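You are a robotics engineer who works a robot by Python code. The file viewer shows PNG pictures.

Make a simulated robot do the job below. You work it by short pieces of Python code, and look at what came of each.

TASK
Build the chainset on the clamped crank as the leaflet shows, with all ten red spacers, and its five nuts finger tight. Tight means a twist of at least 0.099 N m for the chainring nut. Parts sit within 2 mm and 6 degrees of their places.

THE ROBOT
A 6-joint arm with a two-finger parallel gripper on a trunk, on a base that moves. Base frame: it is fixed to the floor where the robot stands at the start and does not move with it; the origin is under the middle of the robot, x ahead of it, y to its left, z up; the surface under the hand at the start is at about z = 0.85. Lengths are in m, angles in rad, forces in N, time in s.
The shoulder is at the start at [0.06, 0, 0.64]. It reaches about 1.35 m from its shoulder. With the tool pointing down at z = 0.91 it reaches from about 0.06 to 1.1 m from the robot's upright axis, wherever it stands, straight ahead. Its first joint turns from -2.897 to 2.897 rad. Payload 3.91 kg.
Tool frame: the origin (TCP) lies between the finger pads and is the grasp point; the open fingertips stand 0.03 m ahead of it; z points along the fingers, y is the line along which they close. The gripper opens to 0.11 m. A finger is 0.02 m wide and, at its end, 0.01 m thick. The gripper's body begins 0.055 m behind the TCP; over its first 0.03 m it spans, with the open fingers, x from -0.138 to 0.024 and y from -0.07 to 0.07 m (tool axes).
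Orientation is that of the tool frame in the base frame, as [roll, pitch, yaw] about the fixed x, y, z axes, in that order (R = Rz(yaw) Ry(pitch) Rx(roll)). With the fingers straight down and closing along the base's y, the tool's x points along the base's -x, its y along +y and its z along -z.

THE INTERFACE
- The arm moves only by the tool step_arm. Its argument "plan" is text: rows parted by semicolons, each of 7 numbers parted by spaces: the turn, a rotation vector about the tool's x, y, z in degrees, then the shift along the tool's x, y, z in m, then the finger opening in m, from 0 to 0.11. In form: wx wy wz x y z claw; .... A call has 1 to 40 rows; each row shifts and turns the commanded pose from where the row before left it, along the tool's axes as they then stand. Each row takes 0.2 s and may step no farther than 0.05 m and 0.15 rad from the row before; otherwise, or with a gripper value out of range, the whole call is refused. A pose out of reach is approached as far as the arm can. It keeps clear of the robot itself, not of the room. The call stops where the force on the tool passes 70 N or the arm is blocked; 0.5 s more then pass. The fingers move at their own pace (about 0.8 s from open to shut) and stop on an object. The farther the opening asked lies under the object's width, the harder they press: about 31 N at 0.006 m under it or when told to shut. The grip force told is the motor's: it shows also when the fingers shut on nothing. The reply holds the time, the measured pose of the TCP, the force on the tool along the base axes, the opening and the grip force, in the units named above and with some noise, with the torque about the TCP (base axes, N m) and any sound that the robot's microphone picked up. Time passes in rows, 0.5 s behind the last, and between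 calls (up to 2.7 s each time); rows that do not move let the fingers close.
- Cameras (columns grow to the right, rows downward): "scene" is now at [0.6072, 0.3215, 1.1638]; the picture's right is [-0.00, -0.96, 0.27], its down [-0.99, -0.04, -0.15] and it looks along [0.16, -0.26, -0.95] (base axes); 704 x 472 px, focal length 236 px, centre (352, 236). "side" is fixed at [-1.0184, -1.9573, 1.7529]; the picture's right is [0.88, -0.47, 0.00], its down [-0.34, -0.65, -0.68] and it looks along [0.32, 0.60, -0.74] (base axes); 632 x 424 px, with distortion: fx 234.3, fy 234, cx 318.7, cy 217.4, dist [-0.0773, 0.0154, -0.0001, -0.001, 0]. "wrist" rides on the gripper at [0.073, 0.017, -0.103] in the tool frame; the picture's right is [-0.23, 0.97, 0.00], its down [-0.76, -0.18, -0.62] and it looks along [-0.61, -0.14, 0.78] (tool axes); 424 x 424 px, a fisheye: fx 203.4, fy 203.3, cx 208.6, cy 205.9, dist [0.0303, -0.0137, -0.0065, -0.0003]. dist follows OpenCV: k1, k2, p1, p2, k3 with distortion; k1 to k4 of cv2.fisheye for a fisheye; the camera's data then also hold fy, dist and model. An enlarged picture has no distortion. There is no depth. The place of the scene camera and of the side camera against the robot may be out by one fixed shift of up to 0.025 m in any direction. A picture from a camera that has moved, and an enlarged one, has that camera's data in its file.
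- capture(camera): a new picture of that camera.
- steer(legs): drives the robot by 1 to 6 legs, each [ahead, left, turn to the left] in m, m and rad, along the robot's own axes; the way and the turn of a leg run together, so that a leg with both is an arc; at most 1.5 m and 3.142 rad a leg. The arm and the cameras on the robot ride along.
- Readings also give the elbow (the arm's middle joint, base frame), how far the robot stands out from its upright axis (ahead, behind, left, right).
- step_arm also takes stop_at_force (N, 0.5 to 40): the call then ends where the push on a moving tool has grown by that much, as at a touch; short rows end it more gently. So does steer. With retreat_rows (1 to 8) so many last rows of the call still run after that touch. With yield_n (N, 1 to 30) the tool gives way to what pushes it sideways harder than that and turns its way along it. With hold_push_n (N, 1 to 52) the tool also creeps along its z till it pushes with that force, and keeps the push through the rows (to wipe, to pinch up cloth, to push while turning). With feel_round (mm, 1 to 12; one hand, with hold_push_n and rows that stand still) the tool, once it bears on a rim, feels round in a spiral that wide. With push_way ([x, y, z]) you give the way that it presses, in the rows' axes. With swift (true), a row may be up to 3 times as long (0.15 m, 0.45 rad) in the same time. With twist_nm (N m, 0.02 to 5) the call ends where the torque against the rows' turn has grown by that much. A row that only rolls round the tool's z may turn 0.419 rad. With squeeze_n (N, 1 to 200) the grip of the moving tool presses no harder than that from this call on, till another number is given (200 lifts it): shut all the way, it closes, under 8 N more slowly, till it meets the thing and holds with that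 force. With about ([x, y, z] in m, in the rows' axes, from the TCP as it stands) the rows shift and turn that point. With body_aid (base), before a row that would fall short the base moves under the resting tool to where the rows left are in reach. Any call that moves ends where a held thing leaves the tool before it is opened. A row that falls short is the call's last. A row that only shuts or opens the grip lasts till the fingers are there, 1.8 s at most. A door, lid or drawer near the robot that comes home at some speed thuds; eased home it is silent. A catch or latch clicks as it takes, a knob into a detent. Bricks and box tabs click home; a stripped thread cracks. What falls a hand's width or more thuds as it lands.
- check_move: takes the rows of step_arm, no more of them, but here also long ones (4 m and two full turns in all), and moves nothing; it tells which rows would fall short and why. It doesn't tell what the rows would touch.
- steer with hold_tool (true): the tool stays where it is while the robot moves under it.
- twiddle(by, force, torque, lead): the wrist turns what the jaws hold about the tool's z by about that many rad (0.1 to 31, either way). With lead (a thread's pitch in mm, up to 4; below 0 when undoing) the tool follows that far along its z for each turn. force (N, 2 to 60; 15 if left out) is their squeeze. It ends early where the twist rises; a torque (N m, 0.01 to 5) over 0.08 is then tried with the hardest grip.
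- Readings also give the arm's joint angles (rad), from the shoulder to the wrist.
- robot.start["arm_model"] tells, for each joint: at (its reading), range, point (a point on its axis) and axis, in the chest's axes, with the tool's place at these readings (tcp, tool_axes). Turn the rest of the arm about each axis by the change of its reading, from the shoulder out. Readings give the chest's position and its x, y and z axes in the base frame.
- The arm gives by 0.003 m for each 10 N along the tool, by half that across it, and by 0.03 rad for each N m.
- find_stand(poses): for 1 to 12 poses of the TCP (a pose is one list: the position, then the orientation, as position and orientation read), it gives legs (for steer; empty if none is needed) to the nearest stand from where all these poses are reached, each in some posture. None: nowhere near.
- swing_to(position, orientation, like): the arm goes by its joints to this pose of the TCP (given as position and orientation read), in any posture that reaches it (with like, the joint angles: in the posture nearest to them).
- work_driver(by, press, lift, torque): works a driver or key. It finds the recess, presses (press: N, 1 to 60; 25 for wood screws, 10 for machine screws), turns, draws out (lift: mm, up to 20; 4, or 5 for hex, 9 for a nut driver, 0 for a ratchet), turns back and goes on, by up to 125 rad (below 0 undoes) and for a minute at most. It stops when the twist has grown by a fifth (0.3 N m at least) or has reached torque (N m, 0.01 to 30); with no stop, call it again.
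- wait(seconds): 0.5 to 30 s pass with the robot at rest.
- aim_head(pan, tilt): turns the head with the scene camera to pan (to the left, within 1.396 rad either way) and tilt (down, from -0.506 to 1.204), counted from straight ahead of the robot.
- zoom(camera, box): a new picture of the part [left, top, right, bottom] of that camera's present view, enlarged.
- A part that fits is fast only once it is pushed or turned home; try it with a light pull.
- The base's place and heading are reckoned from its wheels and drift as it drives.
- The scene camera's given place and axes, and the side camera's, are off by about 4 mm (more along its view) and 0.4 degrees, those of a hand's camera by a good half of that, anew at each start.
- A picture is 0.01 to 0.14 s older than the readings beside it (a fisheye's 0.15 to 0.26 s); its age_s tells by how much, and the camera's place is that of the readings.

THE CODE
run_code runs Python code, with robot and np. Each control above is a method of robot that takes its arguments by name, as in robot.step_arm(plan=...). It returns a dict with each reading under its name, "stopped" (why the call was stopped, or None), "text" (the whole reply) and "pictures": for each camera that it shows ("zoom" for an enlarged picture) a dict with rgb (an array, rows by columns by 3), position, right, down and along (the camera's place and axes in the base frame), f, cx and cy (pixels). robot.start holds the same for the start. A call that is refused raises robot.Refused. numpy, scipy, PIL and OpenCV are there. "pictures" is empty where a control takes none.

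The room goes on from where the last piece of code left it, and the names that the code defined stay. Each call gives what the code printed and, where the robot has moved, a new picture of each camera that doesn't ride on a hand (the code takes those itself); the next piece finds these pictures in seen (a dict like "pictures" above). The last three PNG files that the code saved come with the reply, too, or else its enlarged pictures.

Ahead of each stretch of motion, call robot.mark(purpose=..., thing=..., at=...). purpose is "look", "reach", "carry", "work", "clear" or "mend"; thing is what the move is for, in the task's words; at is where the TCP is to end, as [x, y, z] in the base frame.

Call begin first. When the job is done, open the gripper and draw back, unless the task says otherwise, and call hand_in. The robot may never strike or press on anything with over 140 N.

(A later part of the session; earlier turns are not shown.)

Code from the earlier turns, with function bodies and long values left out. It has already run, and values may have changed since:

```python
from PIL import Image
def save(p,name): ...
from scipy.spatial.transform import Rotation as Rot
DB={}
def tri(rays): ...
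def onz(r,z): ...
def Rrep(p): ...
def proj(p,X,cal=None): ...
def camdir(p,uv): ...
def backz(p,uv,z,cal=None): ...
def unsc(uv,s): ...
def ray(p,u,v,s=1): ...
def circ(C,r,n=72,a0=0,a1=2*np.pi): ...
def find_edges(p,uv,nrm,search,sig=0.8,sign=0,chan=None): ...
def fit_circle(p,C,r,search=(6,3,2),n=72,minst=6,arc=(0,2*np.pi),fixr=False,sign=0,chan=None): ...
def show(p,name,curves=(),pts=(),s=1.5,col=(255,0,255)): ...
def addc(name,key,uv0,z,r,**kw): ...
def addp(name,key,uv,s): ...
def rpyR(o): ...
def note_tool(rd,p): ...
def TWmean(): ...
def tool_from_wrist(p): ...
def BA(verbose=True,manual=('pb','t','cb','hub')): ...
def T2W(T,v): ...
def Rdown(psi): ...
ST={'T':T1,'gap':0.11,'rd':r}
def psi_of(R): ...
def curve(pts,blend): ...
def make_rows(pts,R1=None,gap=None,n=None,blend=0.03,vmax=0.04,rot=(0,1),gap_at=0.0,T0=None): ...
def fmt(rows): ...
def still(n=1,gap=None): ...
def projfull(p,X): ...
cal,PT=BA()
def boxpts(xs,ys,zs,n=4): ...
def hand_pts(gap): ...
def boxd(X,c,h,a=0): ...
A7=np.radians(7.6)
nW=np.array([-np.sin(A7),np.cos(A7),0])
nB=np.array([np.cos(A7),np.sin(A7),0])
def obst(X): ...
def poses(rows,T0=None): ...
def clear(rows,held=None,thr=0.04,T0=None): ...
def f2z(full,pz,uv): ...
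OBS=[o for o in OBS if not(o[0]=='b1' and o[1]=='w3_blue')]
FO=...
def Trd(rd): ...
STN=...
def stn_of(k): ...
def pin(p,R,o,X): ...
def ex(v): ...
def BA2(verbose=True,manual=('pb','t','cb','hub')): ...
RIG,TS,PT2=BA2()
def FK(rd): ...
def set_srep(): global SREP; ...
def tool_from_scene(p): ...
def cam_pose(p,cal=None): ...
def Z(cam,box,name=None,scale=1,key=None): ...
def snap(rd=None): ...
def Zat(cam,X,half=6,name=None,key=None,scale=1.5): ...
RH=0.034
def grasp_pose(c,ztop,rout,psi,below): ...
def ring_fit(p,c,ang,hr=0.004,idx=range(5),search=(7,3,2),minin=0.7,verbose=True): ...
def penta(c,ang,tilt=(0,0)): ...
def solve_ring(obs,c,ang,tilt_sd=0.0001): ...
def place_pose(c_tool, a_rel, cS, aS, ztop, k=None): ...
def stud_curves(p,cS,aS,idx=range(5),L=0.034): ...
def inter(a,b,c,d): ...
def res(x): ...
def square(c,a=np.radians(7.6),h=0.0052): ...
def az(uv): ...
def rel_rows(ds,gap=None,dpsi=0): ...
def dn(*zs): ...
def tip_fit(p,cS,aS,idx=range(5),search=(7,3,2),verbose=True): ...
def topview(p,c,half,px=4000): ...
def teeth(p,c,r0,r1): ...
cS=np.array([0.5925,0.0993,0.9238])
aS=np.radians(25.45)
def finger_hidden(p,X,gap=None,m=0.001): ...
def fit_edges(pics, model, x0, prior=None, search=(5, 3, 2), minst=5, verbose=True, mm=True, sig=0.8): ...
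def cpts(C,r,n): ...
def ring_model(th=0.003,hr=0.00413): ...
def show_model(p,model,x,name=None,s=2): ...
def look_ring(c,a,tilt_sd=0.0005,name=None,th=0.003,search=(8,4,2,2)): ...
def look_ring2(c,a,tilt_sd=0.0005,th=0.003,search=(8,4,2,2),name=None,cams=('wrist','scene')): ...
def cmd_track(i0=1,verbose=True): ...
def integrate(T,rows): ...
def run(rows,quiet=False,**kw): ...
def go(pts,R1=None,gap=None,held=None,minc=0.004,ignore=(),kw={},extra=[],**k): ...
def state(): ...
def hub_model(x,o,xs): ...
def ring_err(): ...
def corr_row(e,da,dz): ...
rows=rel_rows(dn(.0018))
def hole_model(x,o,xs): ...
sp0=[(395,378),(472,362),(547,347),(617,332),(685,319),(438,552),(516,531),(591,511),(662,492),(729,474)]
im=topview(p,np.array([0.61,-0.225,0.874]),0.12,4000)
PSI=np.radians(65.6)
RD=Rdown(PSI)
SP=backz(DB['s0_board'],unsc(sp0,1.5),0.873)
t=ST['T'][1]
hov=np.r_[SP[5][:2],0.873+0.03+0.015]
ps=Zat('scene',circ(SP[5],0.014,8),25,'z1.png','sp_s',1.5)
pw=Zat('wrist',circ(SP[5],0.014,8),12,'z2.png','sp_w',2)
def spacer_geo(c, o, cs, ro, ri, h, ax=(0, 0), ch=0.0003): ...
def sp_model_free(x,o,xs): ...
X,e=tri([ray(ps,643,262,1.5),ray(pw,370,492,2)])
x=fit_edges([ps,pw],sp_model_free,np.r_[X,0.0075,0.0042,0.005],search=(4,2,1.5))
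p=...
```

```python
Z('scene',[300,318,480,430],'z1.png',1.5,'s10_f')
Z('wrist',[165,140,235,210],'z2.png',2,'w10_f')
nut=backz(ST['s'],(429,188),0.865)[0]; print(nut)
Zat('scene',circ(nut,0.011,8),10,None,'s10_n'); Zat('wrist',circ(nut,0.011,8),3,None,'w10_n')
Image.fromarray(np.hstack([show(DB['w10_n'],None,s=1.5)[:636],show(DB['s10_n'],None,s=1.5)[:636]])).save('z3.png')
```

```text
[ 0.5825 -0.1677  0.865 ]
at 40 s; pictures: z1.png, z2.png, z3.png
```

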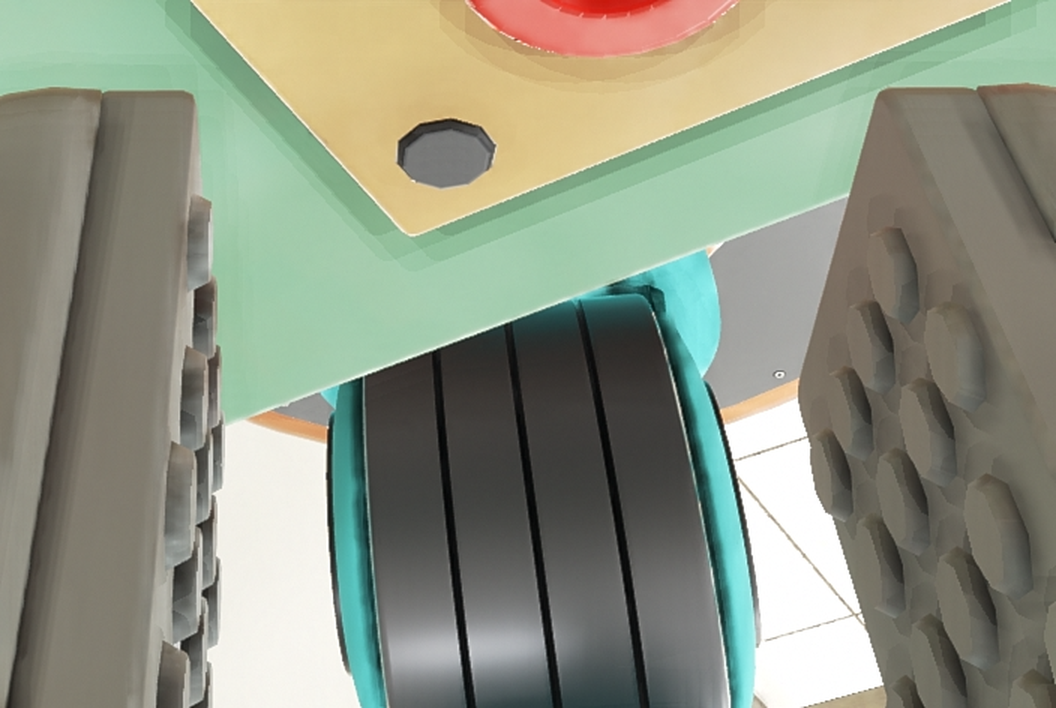

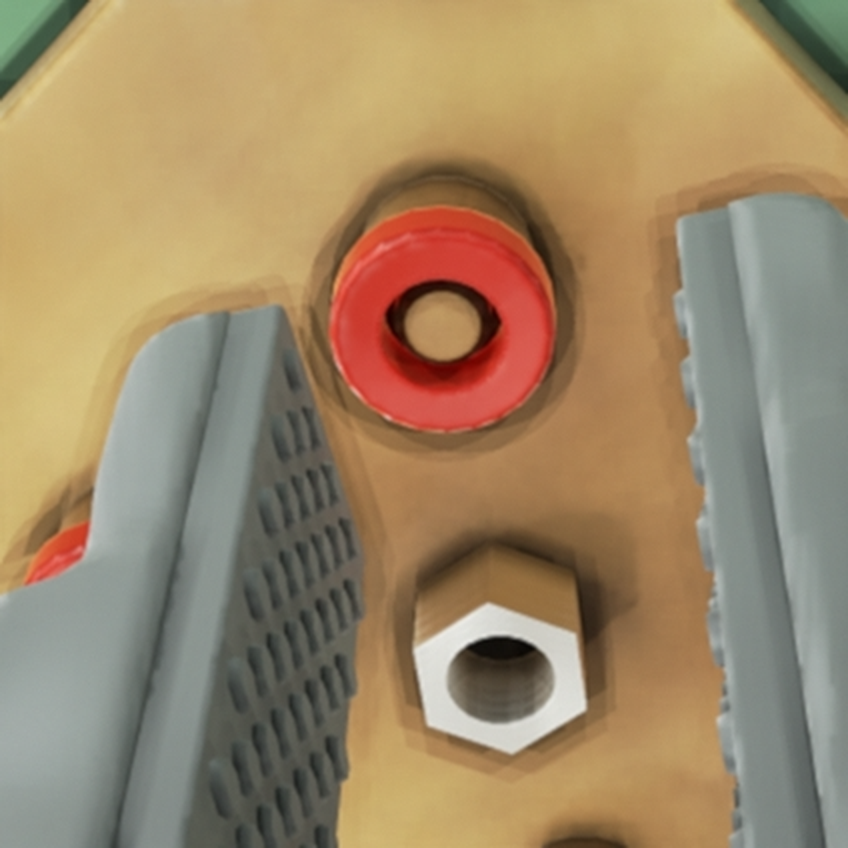

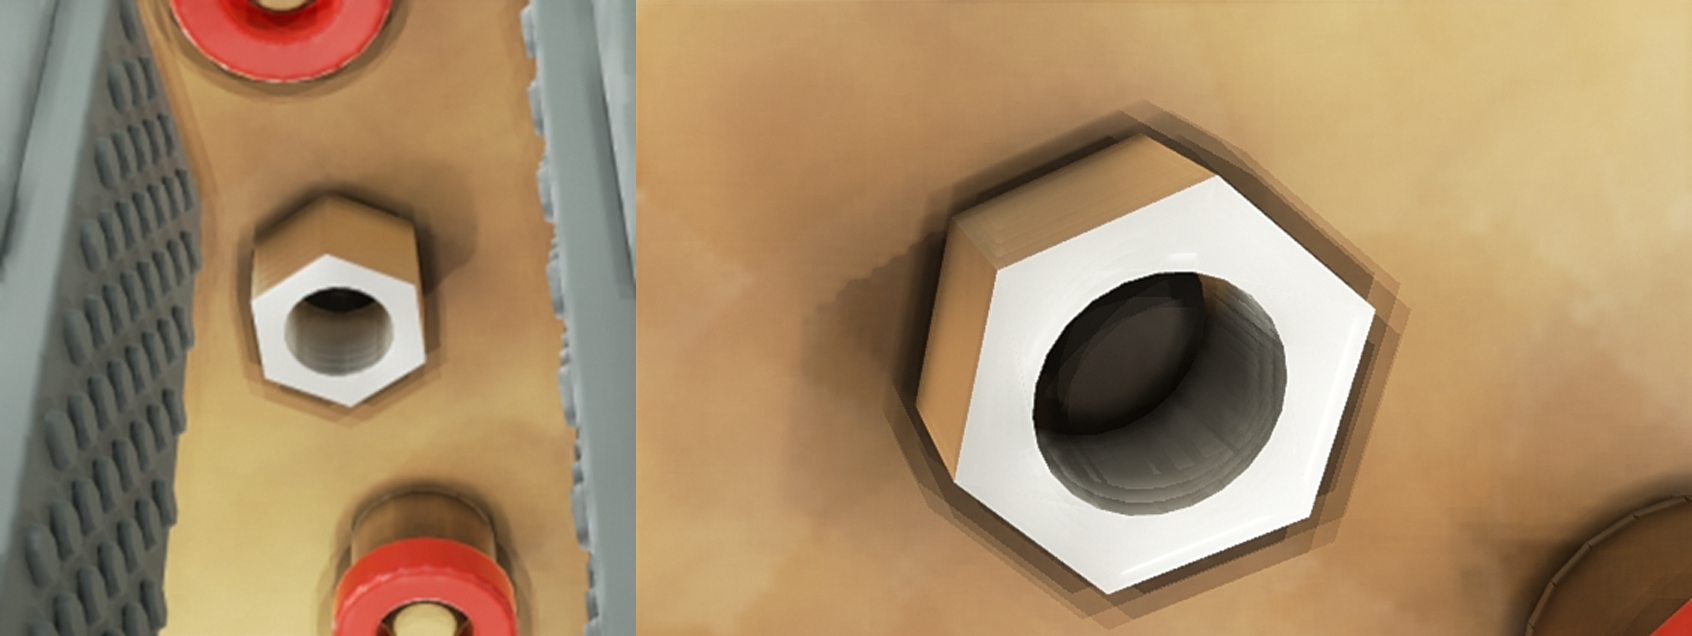

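```python
DB['s10_p']=ps; DB['w10_p']=pw
STN[10]=dict(rd=ST['rd'],w=DB['w10_f'],s=DB['s10_f'])
OBS=[o for o in OBS if stn_of(o[1])!=10]
addc('nut','s10_n',unsc((1160-636,394),1.5),0.865,0.004,search=(12,4,2)); addc('nut','w10_n',unsc((339,331),1.5),0.865,0.004,search=(8,3,2))
addc('qin','s10_p',unsc((638,247),1.5),0.868,0.0027,search=(6,3,2)); addc('qin','w10_p',unsc((370,484),2),0.868,0.0027,search=(5,3,2))
PT['nut']=np.array([0.5825,-0.1677,0.865]); PT['qin']=np.array([0.5547,-0.1504,0.868])
FO=[f for f in FO if stn_of(f[0])!=10]
FO+=[('s10_f',unsc((194,92),1.5),-1,1,0.0235,3),('s10_f',unsc((878,87),1.5),-1,-1,0.0235,3),('s10_f',unsc((796,400),1.5),1,-1,0.0235,3),('w10_f',unsc((283,303),2),1,-1,0.0235,1.5),('w10_f',unsc((677,217),2),1,1,0.0235,1.5)]
RIG0,TS0=RIG,TS
RIGn,TSn,PT3=BA2()
print(TSn[10][1]-ST['T'][1])
```

```text
nut s10_n [ 0.5819 -0.1676  0.865 ] 0.00445 0.18 1.0
nut w10_n [ 0.5836 -0.1671  0.865 ] 0.00436 0.15 0.99
qin s10_p [ 0.5542 -0.1507  0.868 ] 0.0027 0.16 0.99
qin w10_p [ 0.555 -0.15   0.868] 0.00269 0.1 1.0
x [ 0.0053 -0.0017 -0.0014  0.0001  0.0002 -0.003  -0.0025  0.0028  0.0005 -0.0034  0.002   0.0011  0.0004  0.0065 -0.0092 -0.0008  0.0005 -0.0014  0.0011
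 -0.      0.     -0.0005  0.0008  0.    ] 
sd [0.0021 0.0011 0.0019 0.0004 0.0002 0.0007 0.0021 0.0019 0.0012 0.0002 0.0003 0.0028 0.0002 0.0001 0.0028 0.0028 0.0019 0.0026 0.0011 0.0008 0.0009 0.0001
 0.0001 0.0005]
tw [ 0.0718  0.0176 -0.1066] ts [-0.0538  0.0024 -0.0146] sh [ 0.0004  0.0065 -0.0092] fg [-0.0005  0.0008  0.    ]
0 corr [-0.0003  0.0018  0.0011 -0.      0.0001 -0.0002] wrist rep-true [-0.0014 -0.0002 -0.0046] [-0.0076  0.001   0.0035] scene [-0.     -0.0096  0.0109]
1 corr [ 0.002  -0.0002 -0.0002 -0.0004 -0.0002 -0.0004] wrist rep-true [-0.0011 -0.     -0.0043] [-0.0069  0.0007  0.0018] scene [-0.0035 -0.0082  0.0108]
2 corr [ 0.0007  0.0001 -0.001  -0.0009  0.0005 -0.0003] wrist rep-true [-0.0008  0.0031 -0.0044] [-0.0072  0.0016  0.0034] scene [-0.0023 -0.0037  0.0109]
3 corr [ 0.0037 -0.0012 -0.0012  0.0005 -0.      0.0007] wrist rep-true [-0.0022  0.0015 -0.0042] [-0.0065 -0.0014 -0.0004] scene [-0.0037 -0.0074  0.0113]
10 corr [-0.0046  0.0015  0.0008 -0.     -0.      0.    ] wrist rep-true [-0.0026  0.0008 -0.0041] [-0.0032  0.0029  0.003 ] scene [-0.0036 -0.0072  0.0105]
pb0 s0_crank [ 0.6 -0. ]; t3 s0_crank [-0.3 -0.5]; t3 w0_crank [0.1 0.9]; t2 s0_crank [-0.7  0.2]; t2 w0_crank [-1.   3.3]; cb0 s0_crank [ 0.6 -0.2]; cb0 w0_crank [ 0.6 -1.7]; hub w0_crank [-0.6  0.6]; t3 s1_crank [0.1 0.7]; b0 w2_blue [-0.5  0.1]; b2 w2_blue [ 0.6 -0.1]; b2 s3_blue [0.8 0.2]; b3 s3_blue [0.6 0.1]; b0 w3_blue [ 0.4 -0.6]; b2 w3_blue [ 1.7 -0.1]; b3 w3_blue [1.4 0.3]; nut w10_n [-1.2  0.2]; qin w10_p [-1.3  0.1]; f w1_fr [ 4.3 -2.1]; f w1_fr [ 1.1 -5.6]; f w1_fl [-0.8 -0.1]; f w1_fl [-0.5 -5.6]; f s1_fl [ 0.7 -0.8]; f s1_fl [2.1 0.2]; f s1_fr [4.3 0.1]; f s1_fr [ 3.  -3.2]; f s3_fl [-2.4  1.1]; f s3_fl [0.5 1. ]; f s3_fr [0.6 1.2]; f s3_fr [1.5 0.5]; f w3_fr [ 5.2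 -2.8]; f w3_fr [ 3.3 -4.3]; f w3_fl [-1.5  0.2]; f s2 [-0.5 -0. ]; f s10_f [ 5.1 -1.1]; f s10_f [2.6 0.3]; f s10_f [ 1.4 -5.9]; f w10_f [ 2.8 -1.5]; f w10_f [ 0.7 -0.2]; 
b0 [0.5842 0.4482 0.8774]
b1 [0.575  0.3984 0.8774]
b2 [0.5249 0.3918 0.8774]
b3 [0.503  0.4375 0.8774]
b4 [0.5397 0.4724 0.8774]
cb0 [ 0.5832 -0.0332  0.8893]
cb1 [ 0.6348 -0.0254  0.8903]
hub [0.5917 0.0993 0.9017]
nut [ 0.5823 -0.1674  0.8671]
pb0 [0.5528 0.1417 0.8593]
qin [ 0.5542 -0.1509  0.8689]
t2 [0.5716 0.0621 0.9248]
t3 [0.5496 0.1066 0.924 ]
t4 [0.5863 0.1412 0.9236]
[-0.0003 -0.0002  0.0005]
at 40 s; pictures: none, as the robot has not moved
```

```python
print(ST['rd']['head pan, tilt'])
RIG=RIGn; TS={k:v for k,v in TSn.items() if k<10}; SREP0=SREP; set_srep()
for k in list(DB):
    if k[0] in 'sw' and k[1].isdigit() and stn_of(k) in TS: DB[k]['T']=TS[stn_of(k)]
Told=ST['T']; snap(); print(ST['T'][1]-Told[1],Rot.from_matrix(ST['T'][0]@Told[0].T).as_rotvec())
ps['T']=pw['T']=ST['T']
x=fit_edges([ps,pw],sp_model_free,np.r_[X,0.0075,0.0042,0.005],search=(4,2,1.5,1.5)); print(x)
Image.fromarray(np.hstack([show_model(pw,sp_model_free,x,s=1.67)[:708],show_model(ps,sp_model_free,x,s=1.5)])).save('z1.png')
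SP=backz(DB['s0_board'],unsc(sp0,1.5),x[2]); print(SP[:,:2].ravel())
```

```text
[0.002, 0.499]
[-0.0001 -0.0002  0.0001] [ 0.0022 -0.0003 -0.0005]
  edges [('s', 62, 0.56), ('w', 62, 0.94)]
[ 0.5546 -0.1505  0.8698  0.008   0.0041  0.0041]
[ 0.606  -0.1434  0.6108 -0.1784  0.6155 -0.2141  0.6204 -0.2493  0.625  -0.2849  0.5544 -0.1497  0.5593 -0.1851  0.5642 -0.2208  0.5691 -0.2564  0.574
 -0.2916]
at 40 s; pictures: z1.png
```

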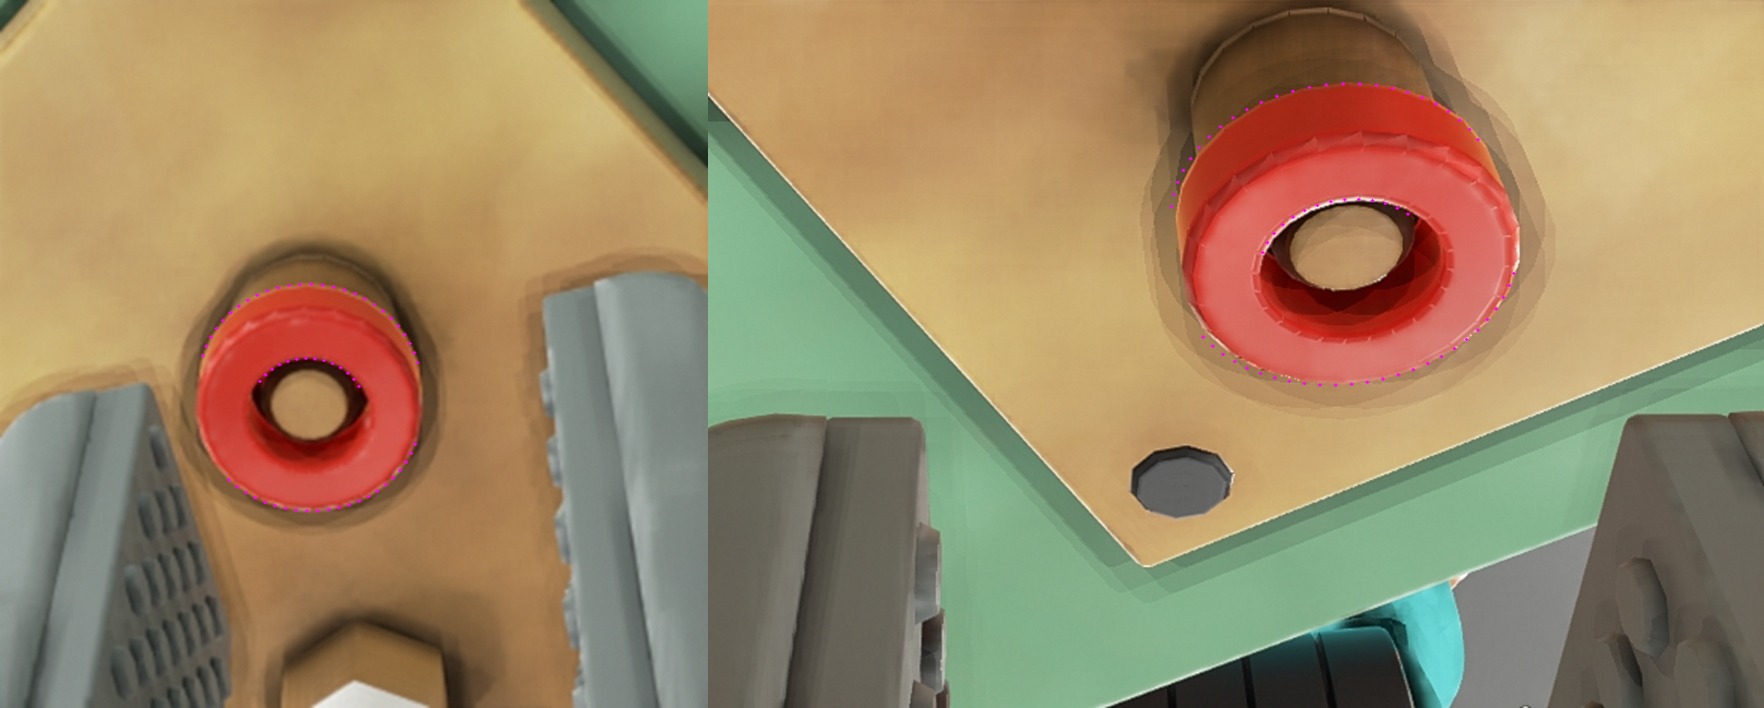

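```python
SRO,SRI,SH=0.0079,0.00415,0.004
def sp_model(x,o,xs): return spacer_geo(x[:3],o,xs[:3],SRO,SRI,SH,x[3:5])
def look_spacer(c,name=None,tilt_sd=0.002,search=(8,4,2,1.5),zsd=None,cams=('scene','wrist')):
    pics=[Zat(cam,np.vstack([circ(c,0.011,8),circ(np.array(c)-[0,0,SH],0.011,8)]),12 if cam=='scene' else 6) for cam in cams]
    pr=lambda y:np.r_[y[3:5]/tilt_sd,(y[2]-c[2])/(zsd or 0.003)]
    x=fit_edges(pics,sp_model,np.r_[c,0,0],pr,search)
    R,t=ST['T']; print('  spacer',x[:3],'tilt',x[3:],'in tool mm',np.round(R.T@(x[:3]-t)*1000,2))
    if name: Image.fromarray(np.hstack([show_model(p,sp_model,x,s=1.5 if p['cam']=='scene' else 1.67)[:708] for p in pics])).save(name)
    return x
ST['C']=ST['T']
SP[5]=x[:3]; SP[[0,1,2,3,4,6,7,8,9]]+=[0.0002,-0.0008,0]
for i in (0,1,6):
    y=look_spacer(SP[i],cams=('scene',),zsd=1e-5); print(i,(y[:3]-SP[i])*1000)
    SP[i]=y[:3]
g=np.r_[SP[5][:2],SP[5][2]-SH-0.001+0.03]
rd=go([g+[0,0,0.009],g],RD,blend=0.005,n=4)
y=look_spacer(SP[5],'z1.png')
```

```text
edges [('s', 66, 0.77)]
  spacer [ 0.606  -0.144   0.8698] tilt [ 0.0003 -0.    ] in tool mm [-46.33  21.14  44.81]
0 [-0.1901  0.2093  0.0013]
  edges [('s', 44, 0.95)]
  spacer [ 0.6106 -0.1794  0.8698] tilt [0. 0.] in tool mm [-65.17  -9.23  44.78]
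1 [-0.3309 -0.2451  0.0002]
  edges [('s', 60, 0.6)]
  spacer [ 0.5594 -0.1862  0.8698] tilt [-0.0003  0.0006] in tool mm [-21.25 -36.53  44.62]
6 [-0.1284 -0.3538  0.0006]
rows 4 clearance: {'fingers-table': (0.015, 3)}
t=41.6 TCP [ 0.5542 -0.1502  0.8945] psi 65.67 zaxis [0.0027 0.0018] gap 0.0235 grip 0.1 F [0.3, 0.8, 0.7] M [0.0, 0.0, -0.02] stop None
   meas-cmd mm [-0.34  0.27 -0.32] mrad [ 1.8 -2.7  1.1]
  edges [('s', 50, 0.48), ('w', 65, 0.66)]
  spacer [ 0.554  -0.1508  0.8695] tilt [-0.0004 -0.0006] in tool mm [ 0.02 -0.64 25.06]
at 42 s; pictures: scene, side, z1.png
```

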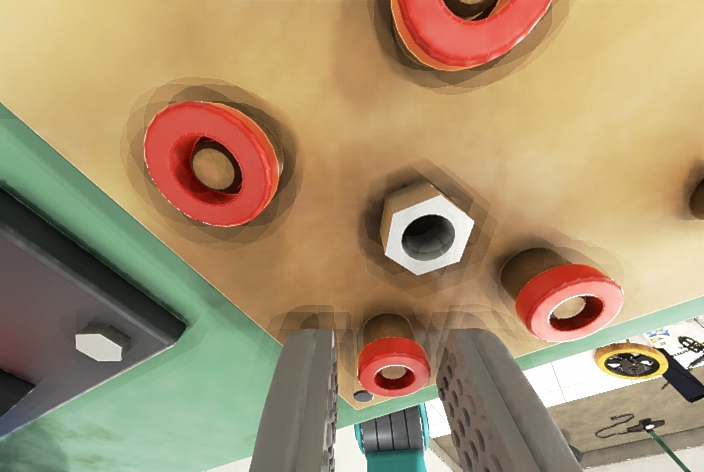

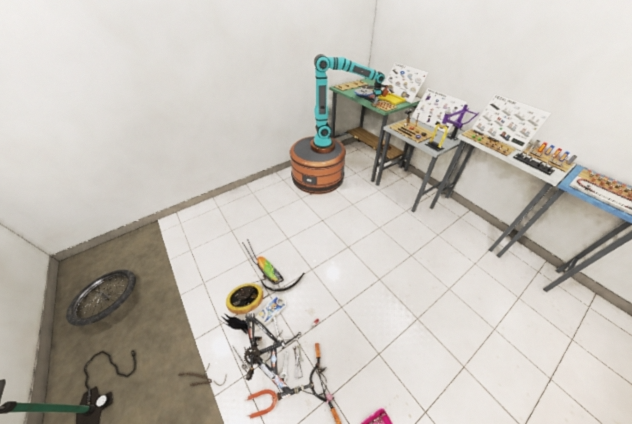

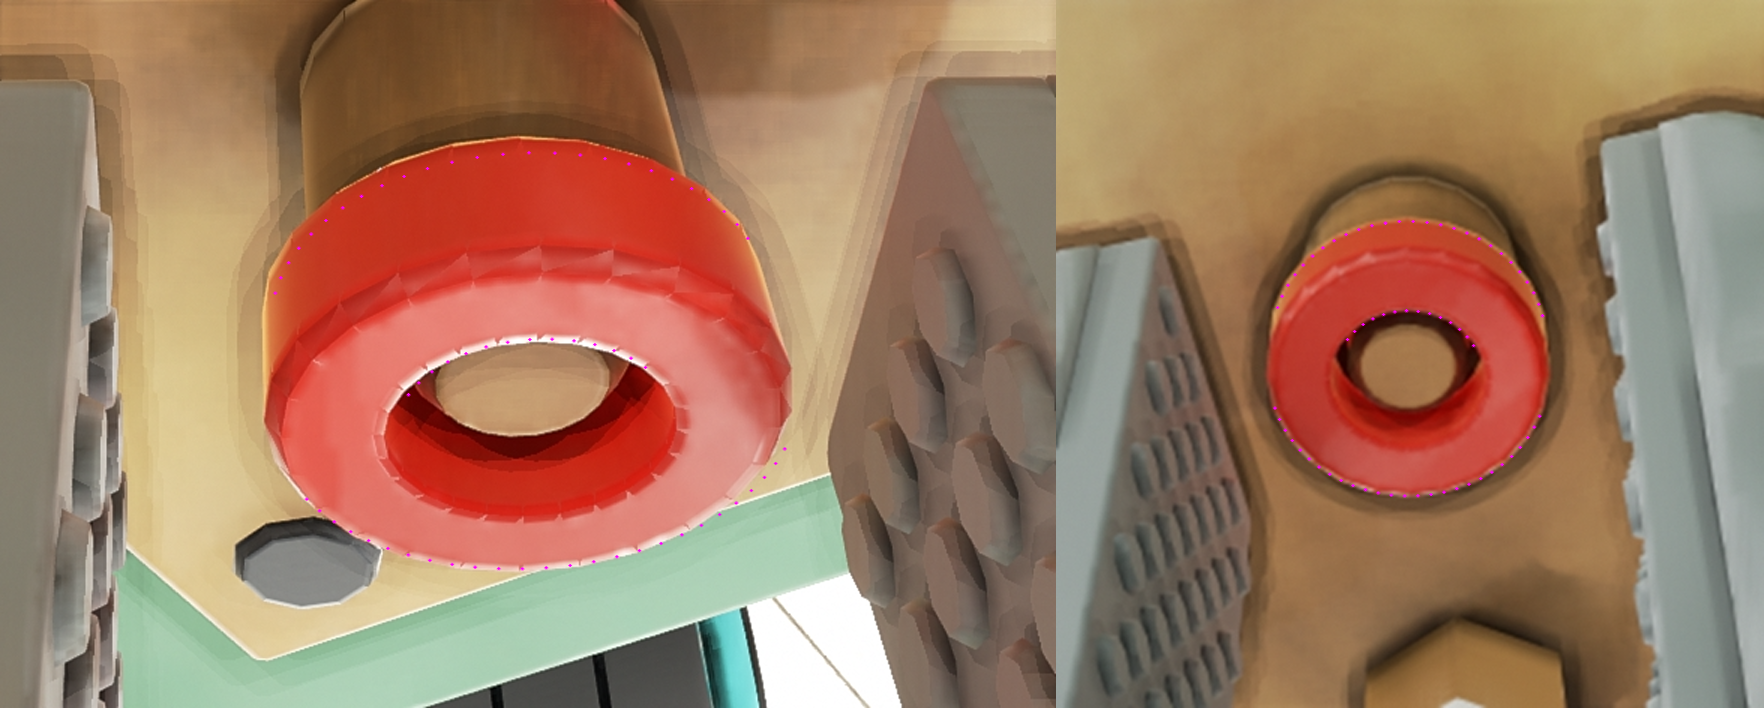

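```python
c=y[:3]
pics=[Zat(cam,np.vstack([circ(c,0.011,8),circ(c-[0,0,SH],0.011,8)]),12 if cam=='scene' else 6) for cam in ('scene','wrist')]
def sp_model_free(x,o,xs): return spacer_geo(x[:3],o,xs[:3],x[3],x[4],x[5],ch=0.0006)
x=fit_edges(pics,sp_model_free,np.r_[c,0.0079,0.0042,0.005],search=(4,2,1.5,1.5)); print(x)
Image.fromarray(np.hstack([show_model(p,sp_model_free,x,s=1.5 if p['cam']=='scene' else 1.67)[:708] for p in pics])).save('z1.png')
SRO,SRI,SH=x[3:6]
def sp_model(x,o,xs): return spacer_geo(x[:3],o,xs[:3],SRO,SRI,SH,x[3:5],ch=0.0006)
rd=run(still(1,0.0))
y=look_spacer(x[:3],'z2.png',tilt_sd=0.05)
```

```text
edges [('s', 64, 0.52), ('w', 65, 0.95)]
[ 0.554  -0.1508  0.8698  0.0079  0.0042  0.0052]
t=42.2 TCP [ 0.5541 -0.1505  0.8943] psi 65.65 zaxis [0.0014 0.0014] gap 0.014 grip 30.8 F [0.0, -0.9, 0.7] M [-0.04, 0.0, 0.04] stop None
   > mean force: [-0.51, -0.76, -0.24]
   meas-cmd mm [-0.46 -0.02 -0.57] mrad [ 1.4 -1.4  0.9]
  edges [('s', 42, 0.81), ('w', 34, 0.32)]
  spacer [ 0.5546 -0.1506  0.8706] tilt [-0.0154 -0.0148] in tool mm [-0.43  0.08 23.63]
at 42 s; pictures: scene, side, z1.png, z2.png
```

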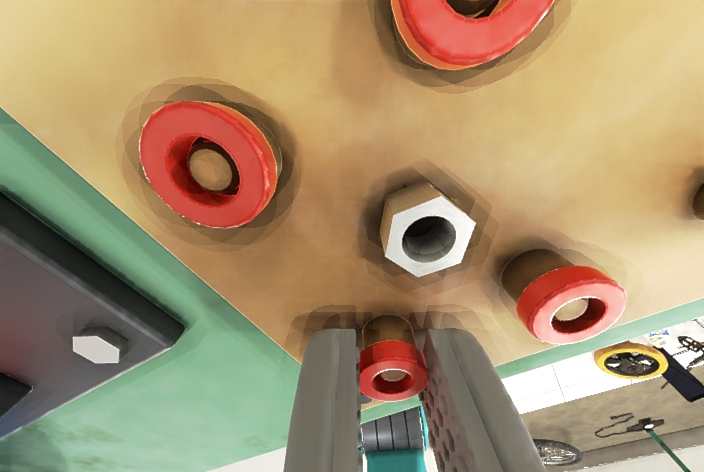

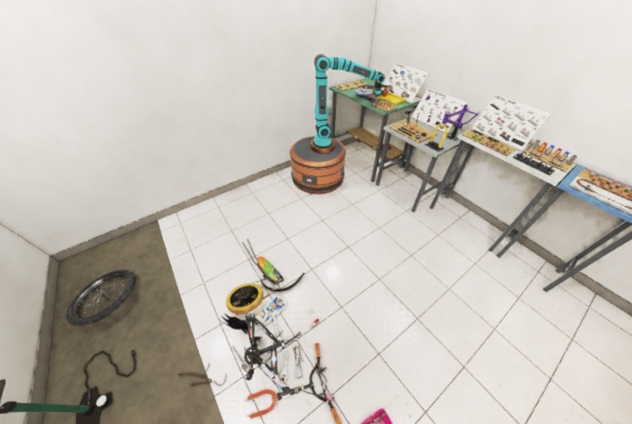

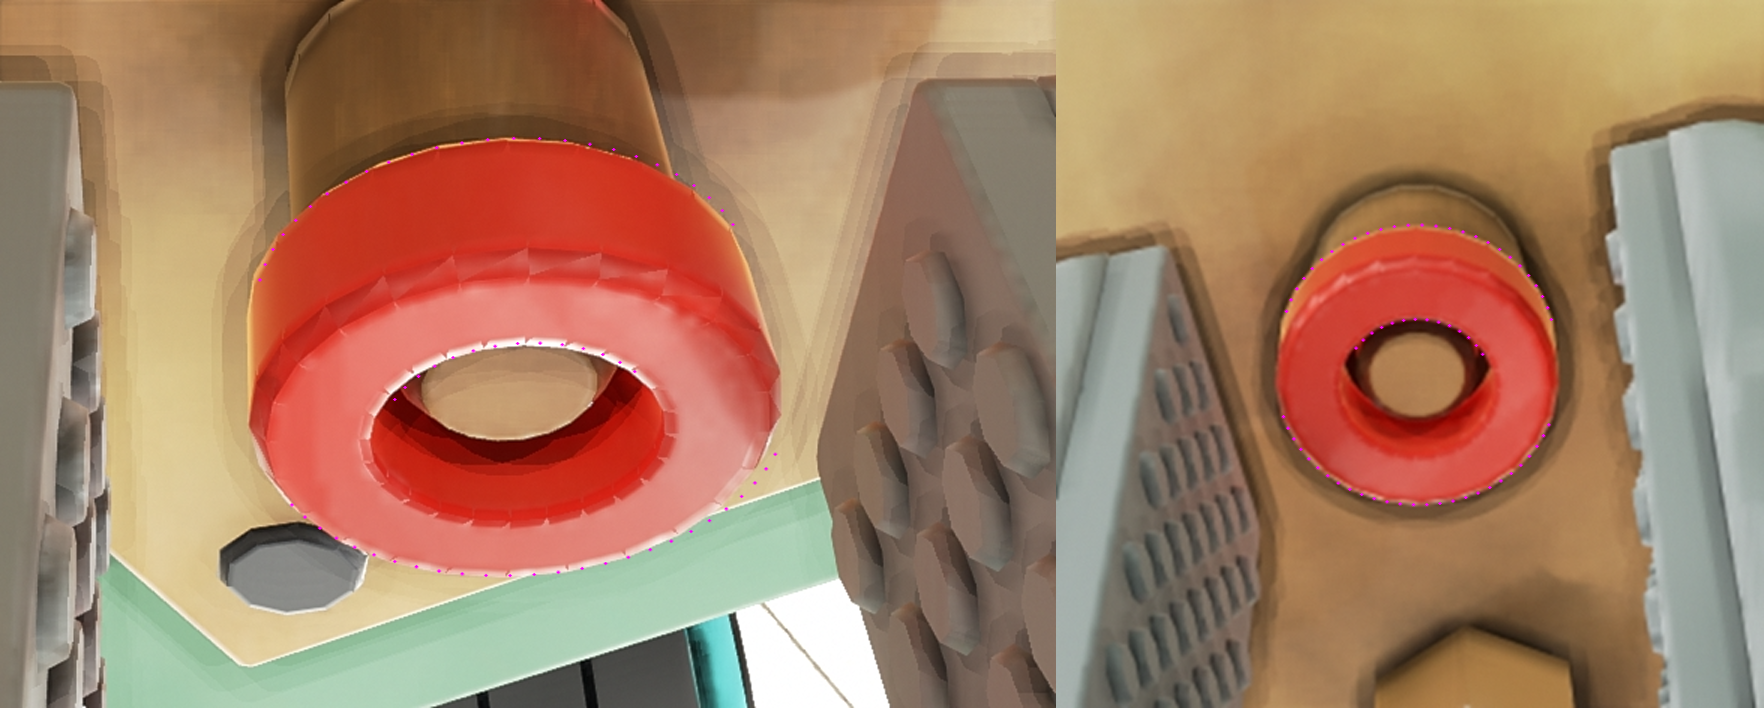

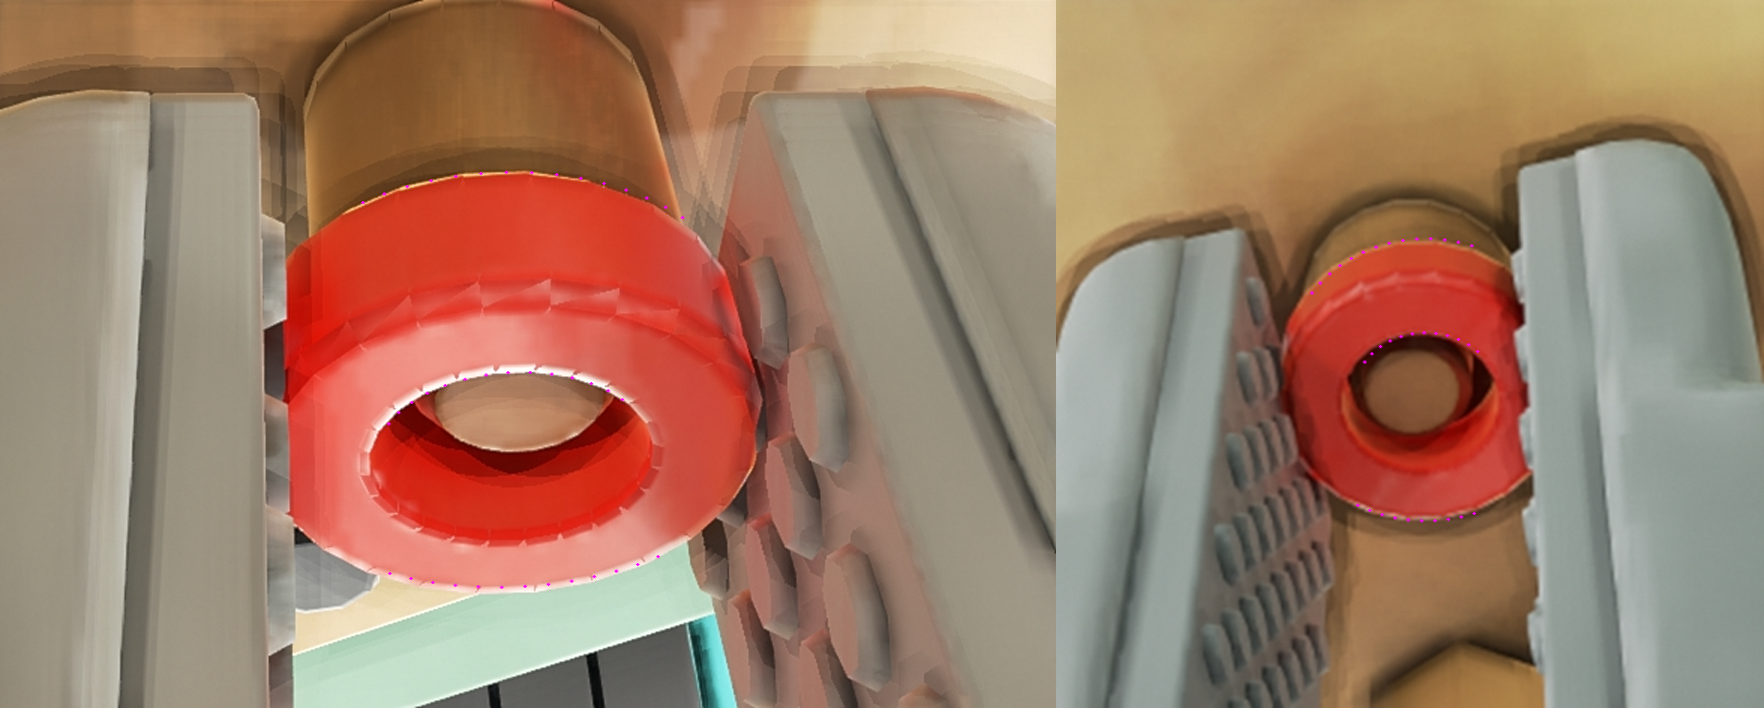

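```python
SH=0.005; SRO=0.0078; STACK={'top':0.8985}
def obst(X):
    rr=np.hypot(X[:,0]-cS[0],X[:,1]-cS[1]); q=np.stack([rr-0.1,X[:,2]-0.8985],1)
    return {'wall':0.446-X@nW,'back':1.06-X@nB,'leaflet':boxd(X,(0.894+0.1,-0.076+0.013,1.0),(0.1,0.23,0.2),A7),
      'table':X[:,2]-0.857,'studs':boxd(X,(cS[0],cS[1],0.89),(0.047,0.047,0.034),A7),'tray':boxd(X,(0.786,-0.105,0.86),(0.09,0.135,0.022),A7),
      'disc':np.linalg.norm(np.clip(q,0,None),axis=1)+np.minimum(q.max(1),0),'clamp':boxd(X,(0.611,-0.04,0.87),(0.04,0.035,0.022),A7)}
PSI=np.radians(97.5); RD=Rdown(PSI)
R,t=ST['T']; s_tool=R.T@(y[:3]-t)
def over_stud(i,s_tool,Rh,above): return np.r_[penta(cS,aS)[i][:2],cS[2]+above+SH]-Rh@s_tool
h=over_stud(2,s_tool,RD,0.004); print(h)
robot.mark(purpose='carry',thing='red spacer 1 onto a stud',at=[float(h[0]),float(h[1]),0.929])
rd=go([[t[0],t[1],0.968],[h[0],h[1],0.968],h],RD,blend=[0.055,0.012],rot=(0.15,0.85))
R,t=ST['T']; y=look_spacer(t+R@s_tool,'z1.png',tilt_sd=0.05)
save(ST['w'],'w.png')
```

```text
[0.5498 0.107  0.9564]
rows 12 clearance: {'fingers-table': (0.01, 0), 'fingers-studs': (0.002, 11)}
t=45.8 TCP [0.5489 0.1071 0.9559] psi 97.69 zaxis [-0.0015  0.0008] gap 0.014 grip 31.1 F [0.8, -0.7, -0.4] M [-0.01, 0.0, -0.01] stop None
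   meas-cmd mm [-0.89  0.05 -0.55] mrad [0.8 1.5 3.3]
  edges [('s', 41, 0.46), ('w', 36, 0.83)]
  spacer [0.5492 0.1071 0.9323] tilt [0.0053 0.013 ] in tool mm [-0.29 -0.04 23.61]
at 46 s; pictures: scene, side, z1.png, w.png
```

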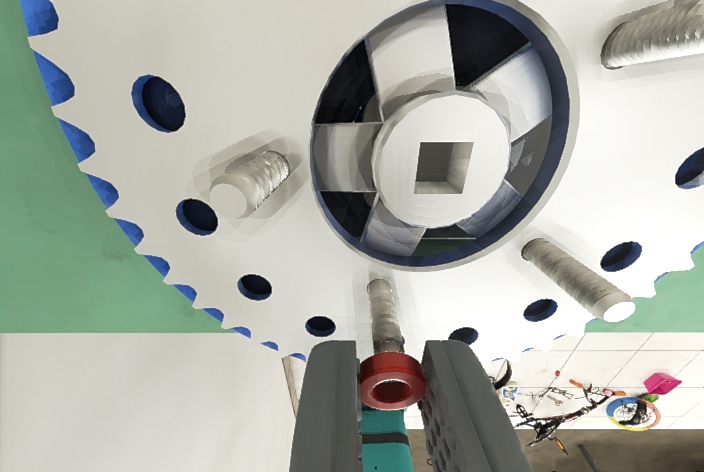

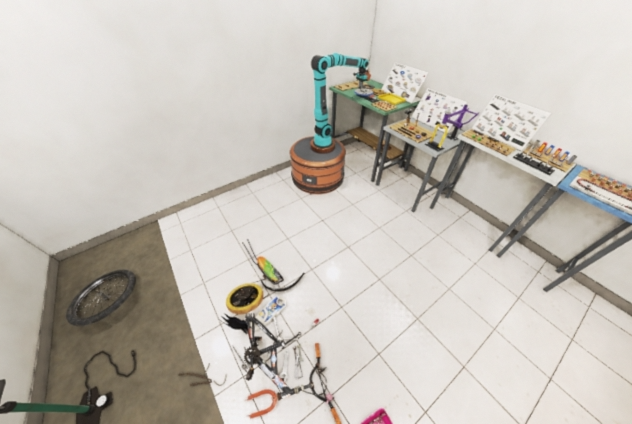

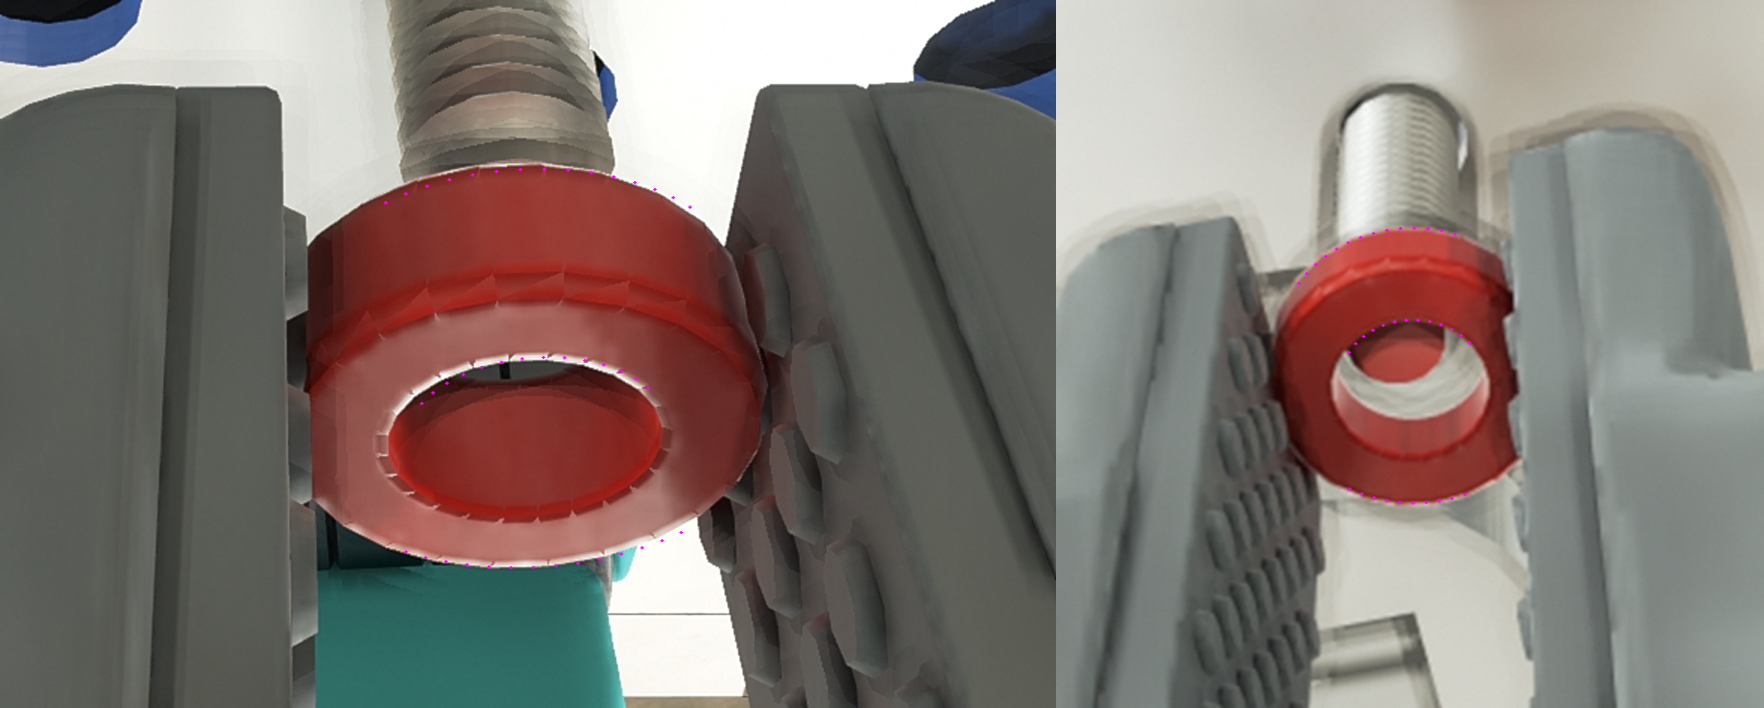

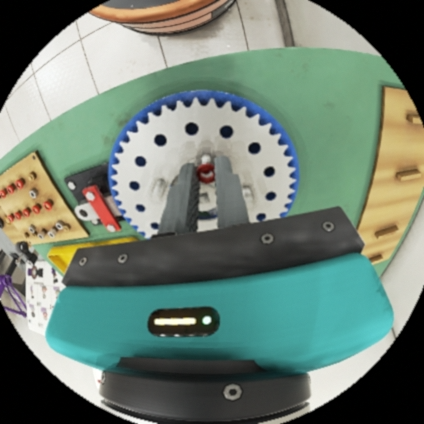

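```python
def tips_model(idx):
    def m(x,o,xs):
        S=penta(x[:3],x[3]); L=[cpts(S[i],0.003,36) for i in idx]; return np.vstack([l[0] for l in L]),np.vstack([l[1] for l in L])
    return m
S=penta(cS,aS); tp={}
for cam in ('scene','wrist'):
    for i in (1,3):
        p=Zat(cam,circ(S[i],0.006,8),8 if cam=='scene' else 3); f=fit_circle(p,S[i],0.003,search=(25 if cam=='scene' else 10,6,3,2),minst=1.5); tp[cam,i]=(p,f)
        print(cam,i,(f['C']-S[i])*1000,f['r'],f['res'],f['inl'])
Image.fromarray(np.hstack([show(p,None,[proj(p,circ(f['C'],f['r']))],s=1)[:424] for p,f in tp.values()])).save('z1.png')
for i in (1,3):
    X_,e=tri([ray(tp[cam,i][0],*tp[cam,i][1]['uv']) for cam in ('scene','wrist')]); print(i,X_,(X_-S[i])*1000,e)
pw=Zat('wrist',circ(S[2],0.009,8),3); ps=Zat('scene',np.vstack([circ(S[2],0.009,8),circ(S[2]-[0,0,0.025],0.006,8)]),8)
Image.fromarray(np.hstack([show(pw,None,stud_curves(pw,cS,aS,[2],L=0.0253),s=1.67)[:708],show(ps,None,stud_curves(ps,cS,aS,[2],L=0.0253),s=1.5)])).save('z2.png')
```

```text
scene 1 [-0.7352 -0.0486  0.    ] 0.0029929154484492175 0.3012557164662554 0.7916666666666666
scene 3 [0.4517 0.5651 0.    ] 0.0032681112243231757 0.3639478009767765 0.2777777777777778
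wrist 1 [ 0.444  -0.9585  0.    ] 0.0029638825087350746 0.1353453593530991 0.8472222222222222
wrist 3 [-0.938  -1.1846  0.    ] 0.004129286007719275 0.3578357871887375 0.5694444444444444
1 [0.5866 0.141  0.9249] [-0.2873 -0.8935  1.0849] [0.00027704161784365835, 0.00027704161784369375]
3 [0.5716 0.0601 0.9227] [-0.3836 -1.4418 -1.0511] [0.0001825863994120846, 0.00018258639941198218]
at 46 s; pictures: z2.png
```

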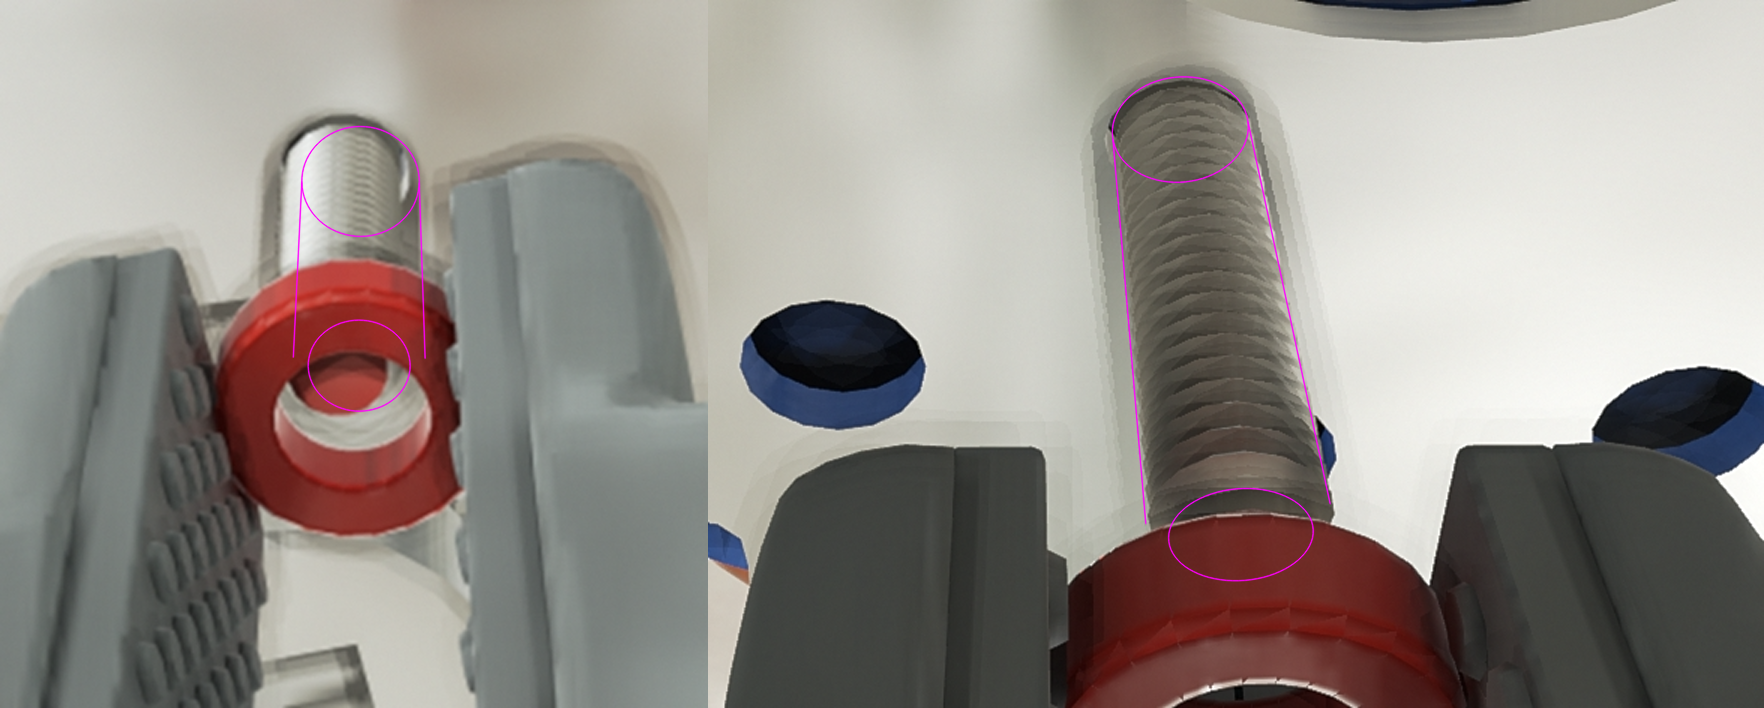

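```python
Tb=ST['T']; rd=robot.wait(seconds=0.5); snap(rd); print((ST['T'][1]-Tb[1])*1000,Rot.from_matrix(ST['T'][0]@Tb[0].T).as_rotvec()*1000,rd['position'],rd['time'])
pw=Zat('wrist',circ(S[2],0.009,8),3); ps=Zat('scene',np.vstack([circ(S[2],0.009,8),circ(S[2]-[0,0,0.025],0.006,8)]),8)
Image.fromarray(np.hstack([show(pw,None,stud_curves(pw,cS,aS,[2],L=0.0253),s=1.67)[:708],show(ps,None,stud_curves(ps,cS,aS,[2],L=0.0253),s=1.5)])).save('z2.png')
tp={}
for cam in ('scene','wrist'):
    for i in (1,3):
        p=Zat(cam,circ(S[i],0.006,8),8 if cam=='scene' else 3); f=fit_circle(p,S[i],0.003,search=(25 if cam=='scene' else 10,6,3,2),minst=1.5); tp[cam,i]=(p,f)
        print(cam,i,(f['C']-S[i])*1000,f['r'],f['res'],f['inl'])
Image.fromarray(np.hstack([show(p,None,[proj(p,circ(f['C'],f['r']))],s=1)[:424] for p,f in tp.values()])).save('z1.png')
```

```text
[ 0.0009 -0.0079  0.0007] [-0.1869 -0.0135  0.0971] [0.548, 0.1071, 0.9562] 46.3
scene 1 [0.0883 0.3947 0.    ] 0.0034070555073066958 0.6576844180878592 0.2777777777777778
scene 3 [ 0.2941 -0.3672  0.    ] 0.0031939889830946712 0.27863346953667 0.1111111111111111
wrist 1 [ 0.4959 -0.0674  0.    ] 0.002966799090111075 0.1364784990895253 0.9305555555555556
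wrist 3 [ 0.394  -0.8619  0.    ] 0.0029839379822349135 0.15524472733731884 0.9583333333333334
at 46 s; pictures: scene, side, z2.png
```

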